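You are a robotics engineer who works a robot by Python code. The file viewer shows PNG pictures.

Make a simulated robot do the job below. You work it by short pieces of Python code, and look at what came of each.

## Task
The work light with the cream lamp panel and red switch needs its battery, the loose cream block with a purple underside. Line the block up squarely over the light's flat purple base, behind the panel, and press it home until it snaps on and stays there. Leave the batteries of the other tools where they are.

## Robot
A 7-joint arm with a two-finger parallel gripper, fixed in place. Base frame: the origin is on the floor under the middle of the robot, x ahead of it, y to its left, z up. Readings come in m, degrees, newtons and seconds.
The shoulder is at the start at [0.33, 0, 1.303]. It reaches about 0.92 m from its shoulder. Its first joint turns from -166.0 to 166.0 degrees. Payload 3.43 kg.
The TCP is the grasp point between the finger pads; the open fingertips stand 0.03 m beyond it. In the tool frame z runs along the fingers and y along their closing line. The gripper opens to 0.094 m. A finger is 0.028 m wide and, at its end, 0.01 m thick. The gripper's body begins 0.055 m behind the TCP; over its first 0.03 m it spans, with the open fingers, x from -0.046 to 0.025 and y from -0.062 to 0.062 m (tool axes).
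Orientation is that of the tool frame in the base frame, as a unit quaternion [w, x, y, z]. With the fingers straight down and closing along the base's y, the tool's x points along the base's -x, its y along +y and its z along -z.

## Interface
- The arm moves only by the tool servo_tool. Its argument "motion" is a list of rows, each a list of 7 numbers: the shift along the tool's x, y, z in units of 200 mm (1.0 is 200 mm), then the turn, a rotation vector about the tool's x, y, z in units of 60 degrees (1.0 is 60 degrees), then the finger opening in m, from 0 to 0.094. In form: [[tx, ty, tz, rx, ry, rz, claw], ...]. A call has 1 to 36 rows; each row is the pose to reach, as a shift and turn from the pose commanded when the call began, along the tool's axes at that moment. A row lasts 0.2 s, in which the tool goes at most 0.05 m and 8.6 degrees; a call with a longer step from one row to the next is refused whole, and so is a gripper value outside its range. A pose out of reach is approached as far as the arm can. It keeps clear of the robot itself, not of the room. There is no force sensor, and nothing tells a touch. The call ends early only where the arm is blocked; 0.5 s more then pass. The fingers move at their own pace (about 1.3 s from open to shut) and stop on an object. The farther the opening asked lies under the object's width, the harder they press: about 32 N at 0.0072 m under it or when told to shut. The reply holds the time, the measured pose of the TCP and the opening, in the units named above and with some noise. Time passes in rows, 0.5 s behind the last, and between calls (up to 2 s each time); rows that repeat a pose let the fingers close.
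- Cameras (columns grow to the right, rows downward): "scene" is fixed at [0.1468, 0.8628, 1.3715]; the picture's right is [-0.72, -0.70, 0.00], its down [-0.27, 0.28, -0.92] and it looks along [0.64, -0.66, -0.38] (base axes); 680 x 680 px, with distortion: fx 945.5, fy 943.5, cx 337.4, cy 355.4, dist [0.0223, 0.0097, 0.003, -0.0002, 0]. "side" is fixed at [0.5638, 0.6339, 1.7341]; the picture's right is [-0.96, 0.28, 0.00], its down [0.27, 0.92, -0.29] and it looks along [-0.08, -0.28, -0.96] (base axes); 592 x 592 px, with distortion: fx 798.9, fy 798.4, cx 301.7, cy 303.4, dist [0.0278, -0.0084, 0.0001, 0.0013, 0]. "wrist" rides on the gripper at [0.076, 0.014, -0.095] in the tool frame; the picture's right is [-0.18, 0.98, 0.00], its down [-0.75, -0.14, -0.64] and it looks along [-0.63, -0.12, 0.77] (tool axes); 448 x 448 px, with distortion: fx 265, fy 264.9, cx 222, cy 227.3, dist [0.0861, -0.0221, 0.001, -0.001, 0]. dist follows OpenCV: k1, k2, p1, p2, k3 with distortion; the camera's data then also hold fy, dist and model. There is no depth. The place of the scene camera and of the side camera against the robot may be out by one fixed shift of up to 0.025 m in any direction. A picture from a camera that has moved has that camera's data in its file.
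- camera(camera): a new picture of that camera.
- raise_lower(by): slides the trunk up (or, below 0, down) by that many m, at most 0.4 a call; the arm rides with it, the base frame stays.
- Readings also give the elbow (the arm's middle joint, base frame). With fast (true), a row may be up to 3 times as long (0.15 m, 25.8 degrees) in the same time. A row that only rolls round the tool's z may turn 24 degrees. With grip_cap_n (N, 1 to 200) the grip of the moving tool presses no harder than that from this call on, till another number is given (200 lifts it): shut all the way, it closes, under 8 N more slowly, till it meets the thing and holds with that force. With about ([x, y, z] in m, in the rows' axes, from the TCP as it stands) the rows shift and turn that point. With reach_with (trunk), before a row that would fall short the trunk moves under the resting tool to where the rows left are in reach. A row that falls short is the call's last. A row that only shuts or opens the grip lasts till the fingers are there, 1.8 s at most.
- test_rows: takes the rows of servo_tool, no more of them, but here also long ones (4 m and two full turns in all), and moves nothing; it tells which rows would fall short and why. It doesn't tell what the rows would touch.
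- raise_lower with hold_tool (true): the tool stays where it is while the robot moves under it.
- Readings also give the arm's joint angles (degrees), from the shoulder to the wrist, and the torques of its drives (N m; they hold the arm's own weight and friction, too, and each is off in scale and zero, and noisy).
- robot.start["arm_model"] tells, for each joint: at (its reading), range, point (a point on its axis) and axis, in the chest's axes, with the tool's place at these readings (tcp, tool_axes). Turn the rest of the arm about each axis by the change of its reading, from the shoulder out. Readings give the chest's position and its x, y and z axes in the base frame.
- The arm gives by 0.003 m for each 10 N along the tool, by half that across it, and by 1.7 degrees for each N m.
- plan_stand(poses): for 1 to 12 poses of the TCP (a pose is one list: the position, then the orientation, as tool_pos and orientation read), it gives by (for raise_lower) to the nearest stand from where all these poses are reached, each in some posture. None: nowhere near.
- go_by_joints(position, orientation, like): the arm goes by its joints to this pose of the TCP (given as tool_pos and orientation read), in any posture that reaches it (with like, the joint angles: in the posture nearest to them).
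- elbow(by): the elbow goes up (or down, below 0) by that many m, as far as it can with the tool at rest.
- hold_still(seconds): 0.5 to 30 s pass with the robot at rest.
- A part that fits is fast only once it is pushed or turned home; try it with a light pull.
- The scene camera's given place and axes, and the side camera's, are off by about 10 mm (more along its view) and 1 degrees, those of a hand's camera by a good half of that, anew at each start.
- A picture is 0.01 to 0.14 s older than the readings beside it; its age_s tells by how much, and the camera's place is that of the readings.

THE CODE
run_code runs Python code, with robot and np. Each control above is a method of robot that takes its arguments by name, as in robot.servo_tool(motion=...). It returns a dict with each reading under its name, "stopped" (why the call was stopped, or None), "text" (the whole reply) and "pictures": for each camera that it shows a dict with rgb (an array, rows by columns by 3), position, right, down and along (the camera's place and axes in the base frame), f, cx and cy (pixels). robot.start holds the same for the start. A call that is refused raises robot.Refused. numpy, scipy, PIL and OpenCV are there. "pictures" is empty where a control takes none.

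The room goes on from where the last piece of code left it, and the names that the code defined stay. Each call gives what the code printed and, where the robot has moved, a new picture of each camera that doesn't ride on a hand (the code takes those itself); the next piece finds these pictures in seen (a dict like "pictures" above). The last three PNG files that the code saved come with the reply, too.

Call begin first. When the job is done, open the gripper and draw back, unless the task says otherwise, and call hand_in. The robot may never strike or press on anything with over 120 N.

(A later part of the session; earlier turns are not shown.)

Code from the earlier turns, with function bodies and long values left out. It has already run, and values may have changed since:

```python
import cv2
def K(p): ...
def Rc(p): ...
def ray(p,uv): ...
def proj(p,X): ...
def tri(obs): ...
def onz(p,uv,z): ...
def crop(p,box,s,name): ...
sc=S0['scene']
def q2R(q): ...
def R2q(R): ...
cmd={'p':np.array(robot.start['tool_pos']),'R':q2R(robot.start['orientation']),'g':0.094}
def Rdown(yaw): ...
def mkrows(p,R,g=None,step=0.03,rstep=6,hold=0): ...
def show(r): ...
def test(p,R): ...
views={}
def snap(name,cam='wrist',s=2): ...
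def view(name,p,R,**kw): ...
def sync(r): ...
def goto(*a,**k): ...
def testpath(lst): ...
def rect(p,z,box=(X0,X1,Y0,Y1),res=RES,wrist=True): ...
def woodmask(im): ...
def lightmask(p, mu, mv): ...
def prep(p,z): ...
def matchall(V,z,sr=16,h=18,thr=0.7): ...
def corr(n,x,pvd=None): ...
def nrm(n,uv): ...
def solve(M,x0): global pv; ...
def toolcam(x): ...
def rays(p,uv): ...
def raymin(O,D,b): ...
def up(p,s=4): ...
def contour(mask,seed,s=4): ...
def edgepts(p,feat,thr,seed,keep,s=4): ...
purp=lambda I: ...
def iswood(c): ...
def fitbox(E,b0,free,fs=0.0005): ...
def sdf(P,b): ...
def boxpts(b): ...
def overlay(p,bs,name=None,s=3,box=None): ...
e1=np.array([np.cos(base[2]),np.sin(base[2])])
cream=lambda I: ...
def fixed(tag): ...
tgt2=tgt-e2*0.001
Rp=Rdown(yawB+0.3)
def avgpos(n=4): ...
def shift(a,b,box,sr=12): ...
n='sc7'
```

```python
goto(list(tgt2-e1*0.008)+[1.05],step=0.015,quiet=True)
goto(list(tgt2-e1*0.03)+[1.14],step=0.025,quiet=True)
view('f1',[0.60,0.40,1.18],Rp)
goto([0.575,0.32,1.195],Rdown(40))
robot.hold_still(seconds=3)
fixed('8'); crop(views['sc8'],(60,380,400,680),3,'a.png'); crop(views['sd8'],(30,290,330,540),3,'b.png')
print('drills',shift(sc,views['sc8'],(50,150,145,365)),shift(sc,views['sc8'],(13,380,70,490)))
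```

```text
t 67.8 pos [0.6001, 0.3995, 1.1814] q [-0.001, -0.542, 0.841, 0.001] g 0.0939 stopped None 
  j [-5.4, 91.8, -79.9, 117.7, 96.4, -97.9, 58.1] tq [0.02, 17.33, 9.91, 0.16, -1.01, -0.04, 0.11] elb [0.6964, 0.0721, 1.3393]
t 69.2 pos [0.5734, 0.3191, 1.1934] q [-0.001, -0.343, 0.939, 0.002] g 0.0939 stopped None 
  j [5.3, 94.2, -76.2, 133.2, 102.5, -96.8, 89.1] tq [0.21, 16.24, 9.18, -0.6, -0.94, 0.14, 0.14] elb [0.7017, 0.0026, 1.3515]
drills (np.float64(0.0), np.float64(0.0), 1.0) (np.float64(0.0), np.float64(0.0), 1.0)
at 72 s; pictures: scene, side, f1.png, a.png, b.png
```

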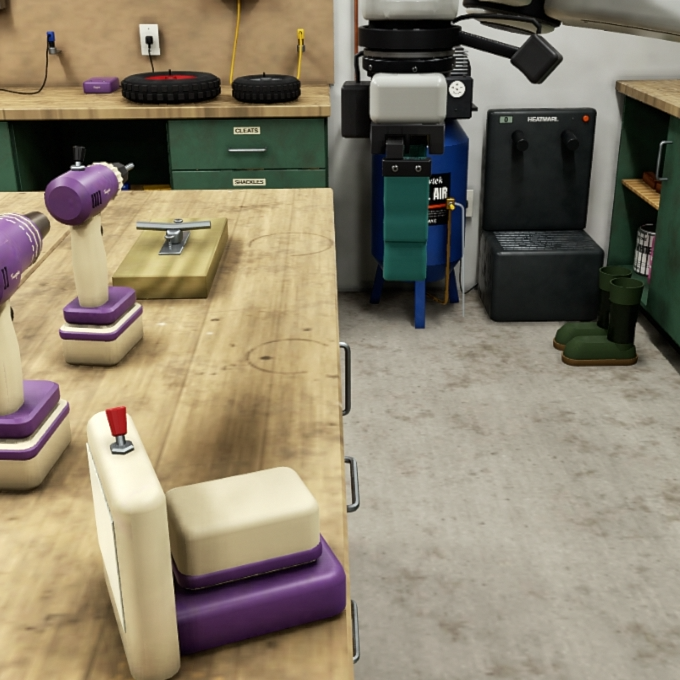

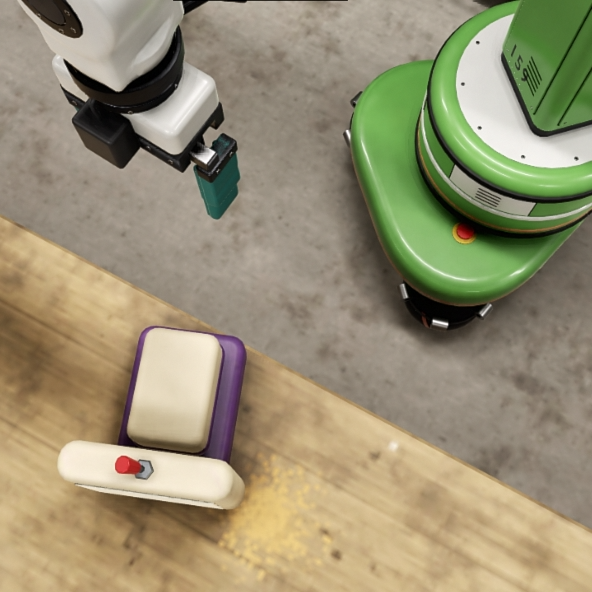

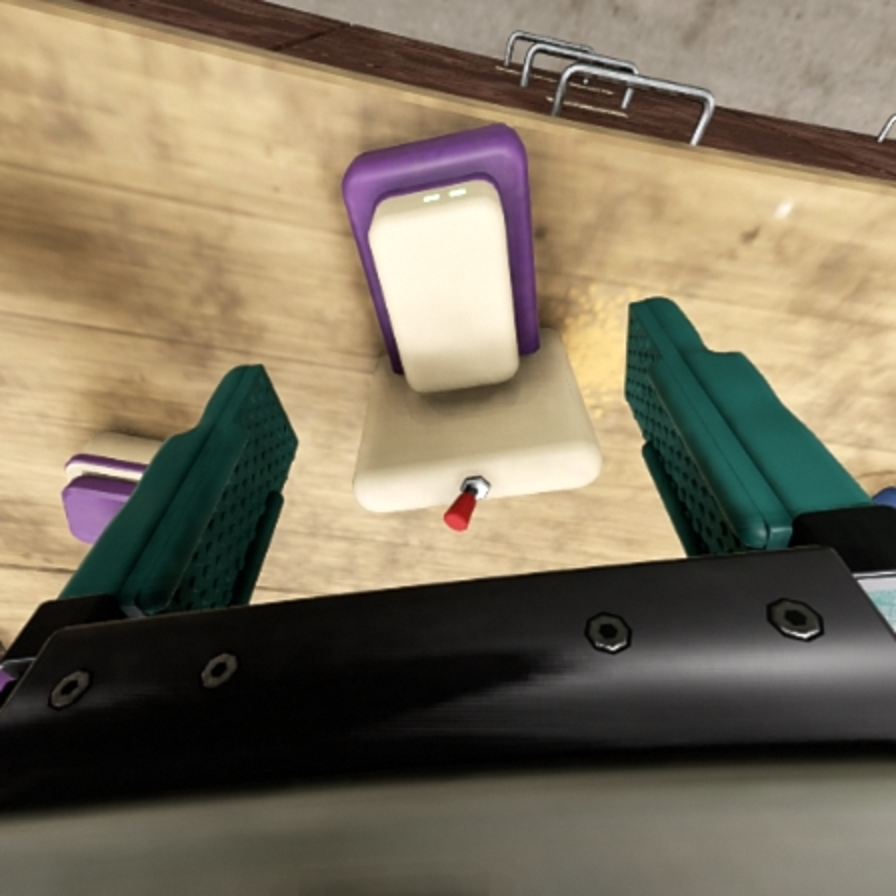

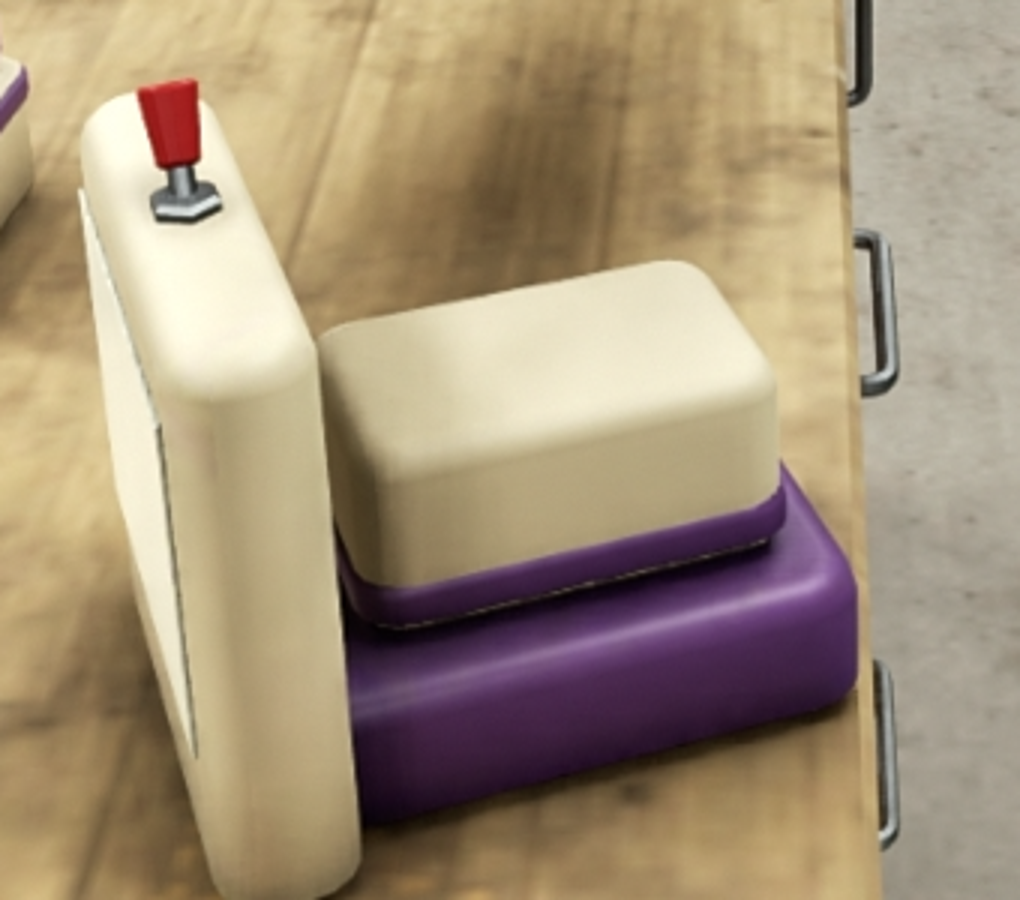

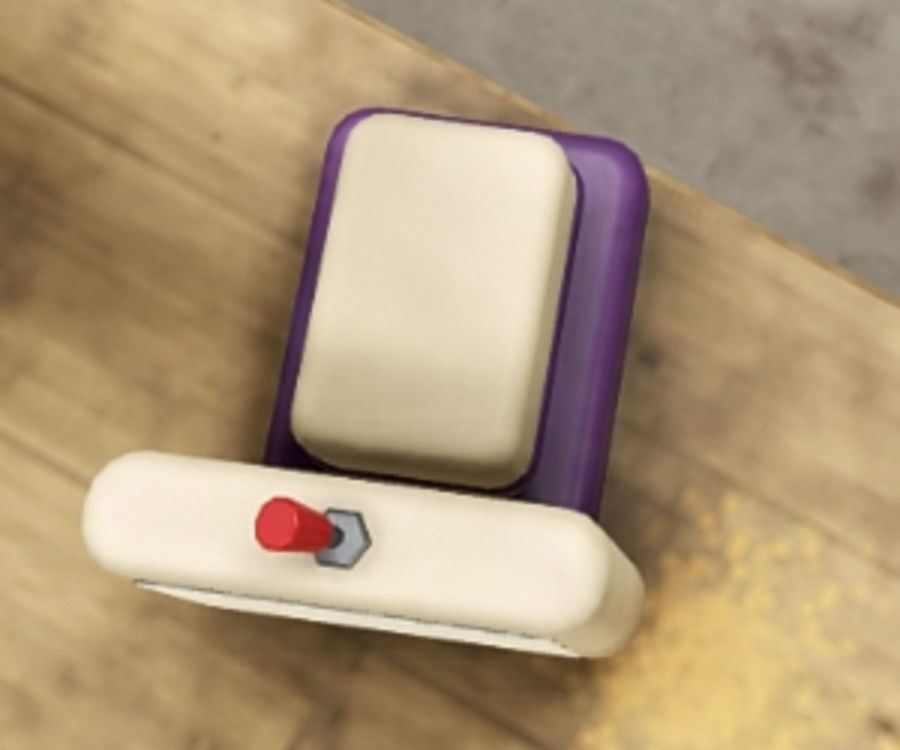

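Request:
hand_in()

```text
Handed in.
```

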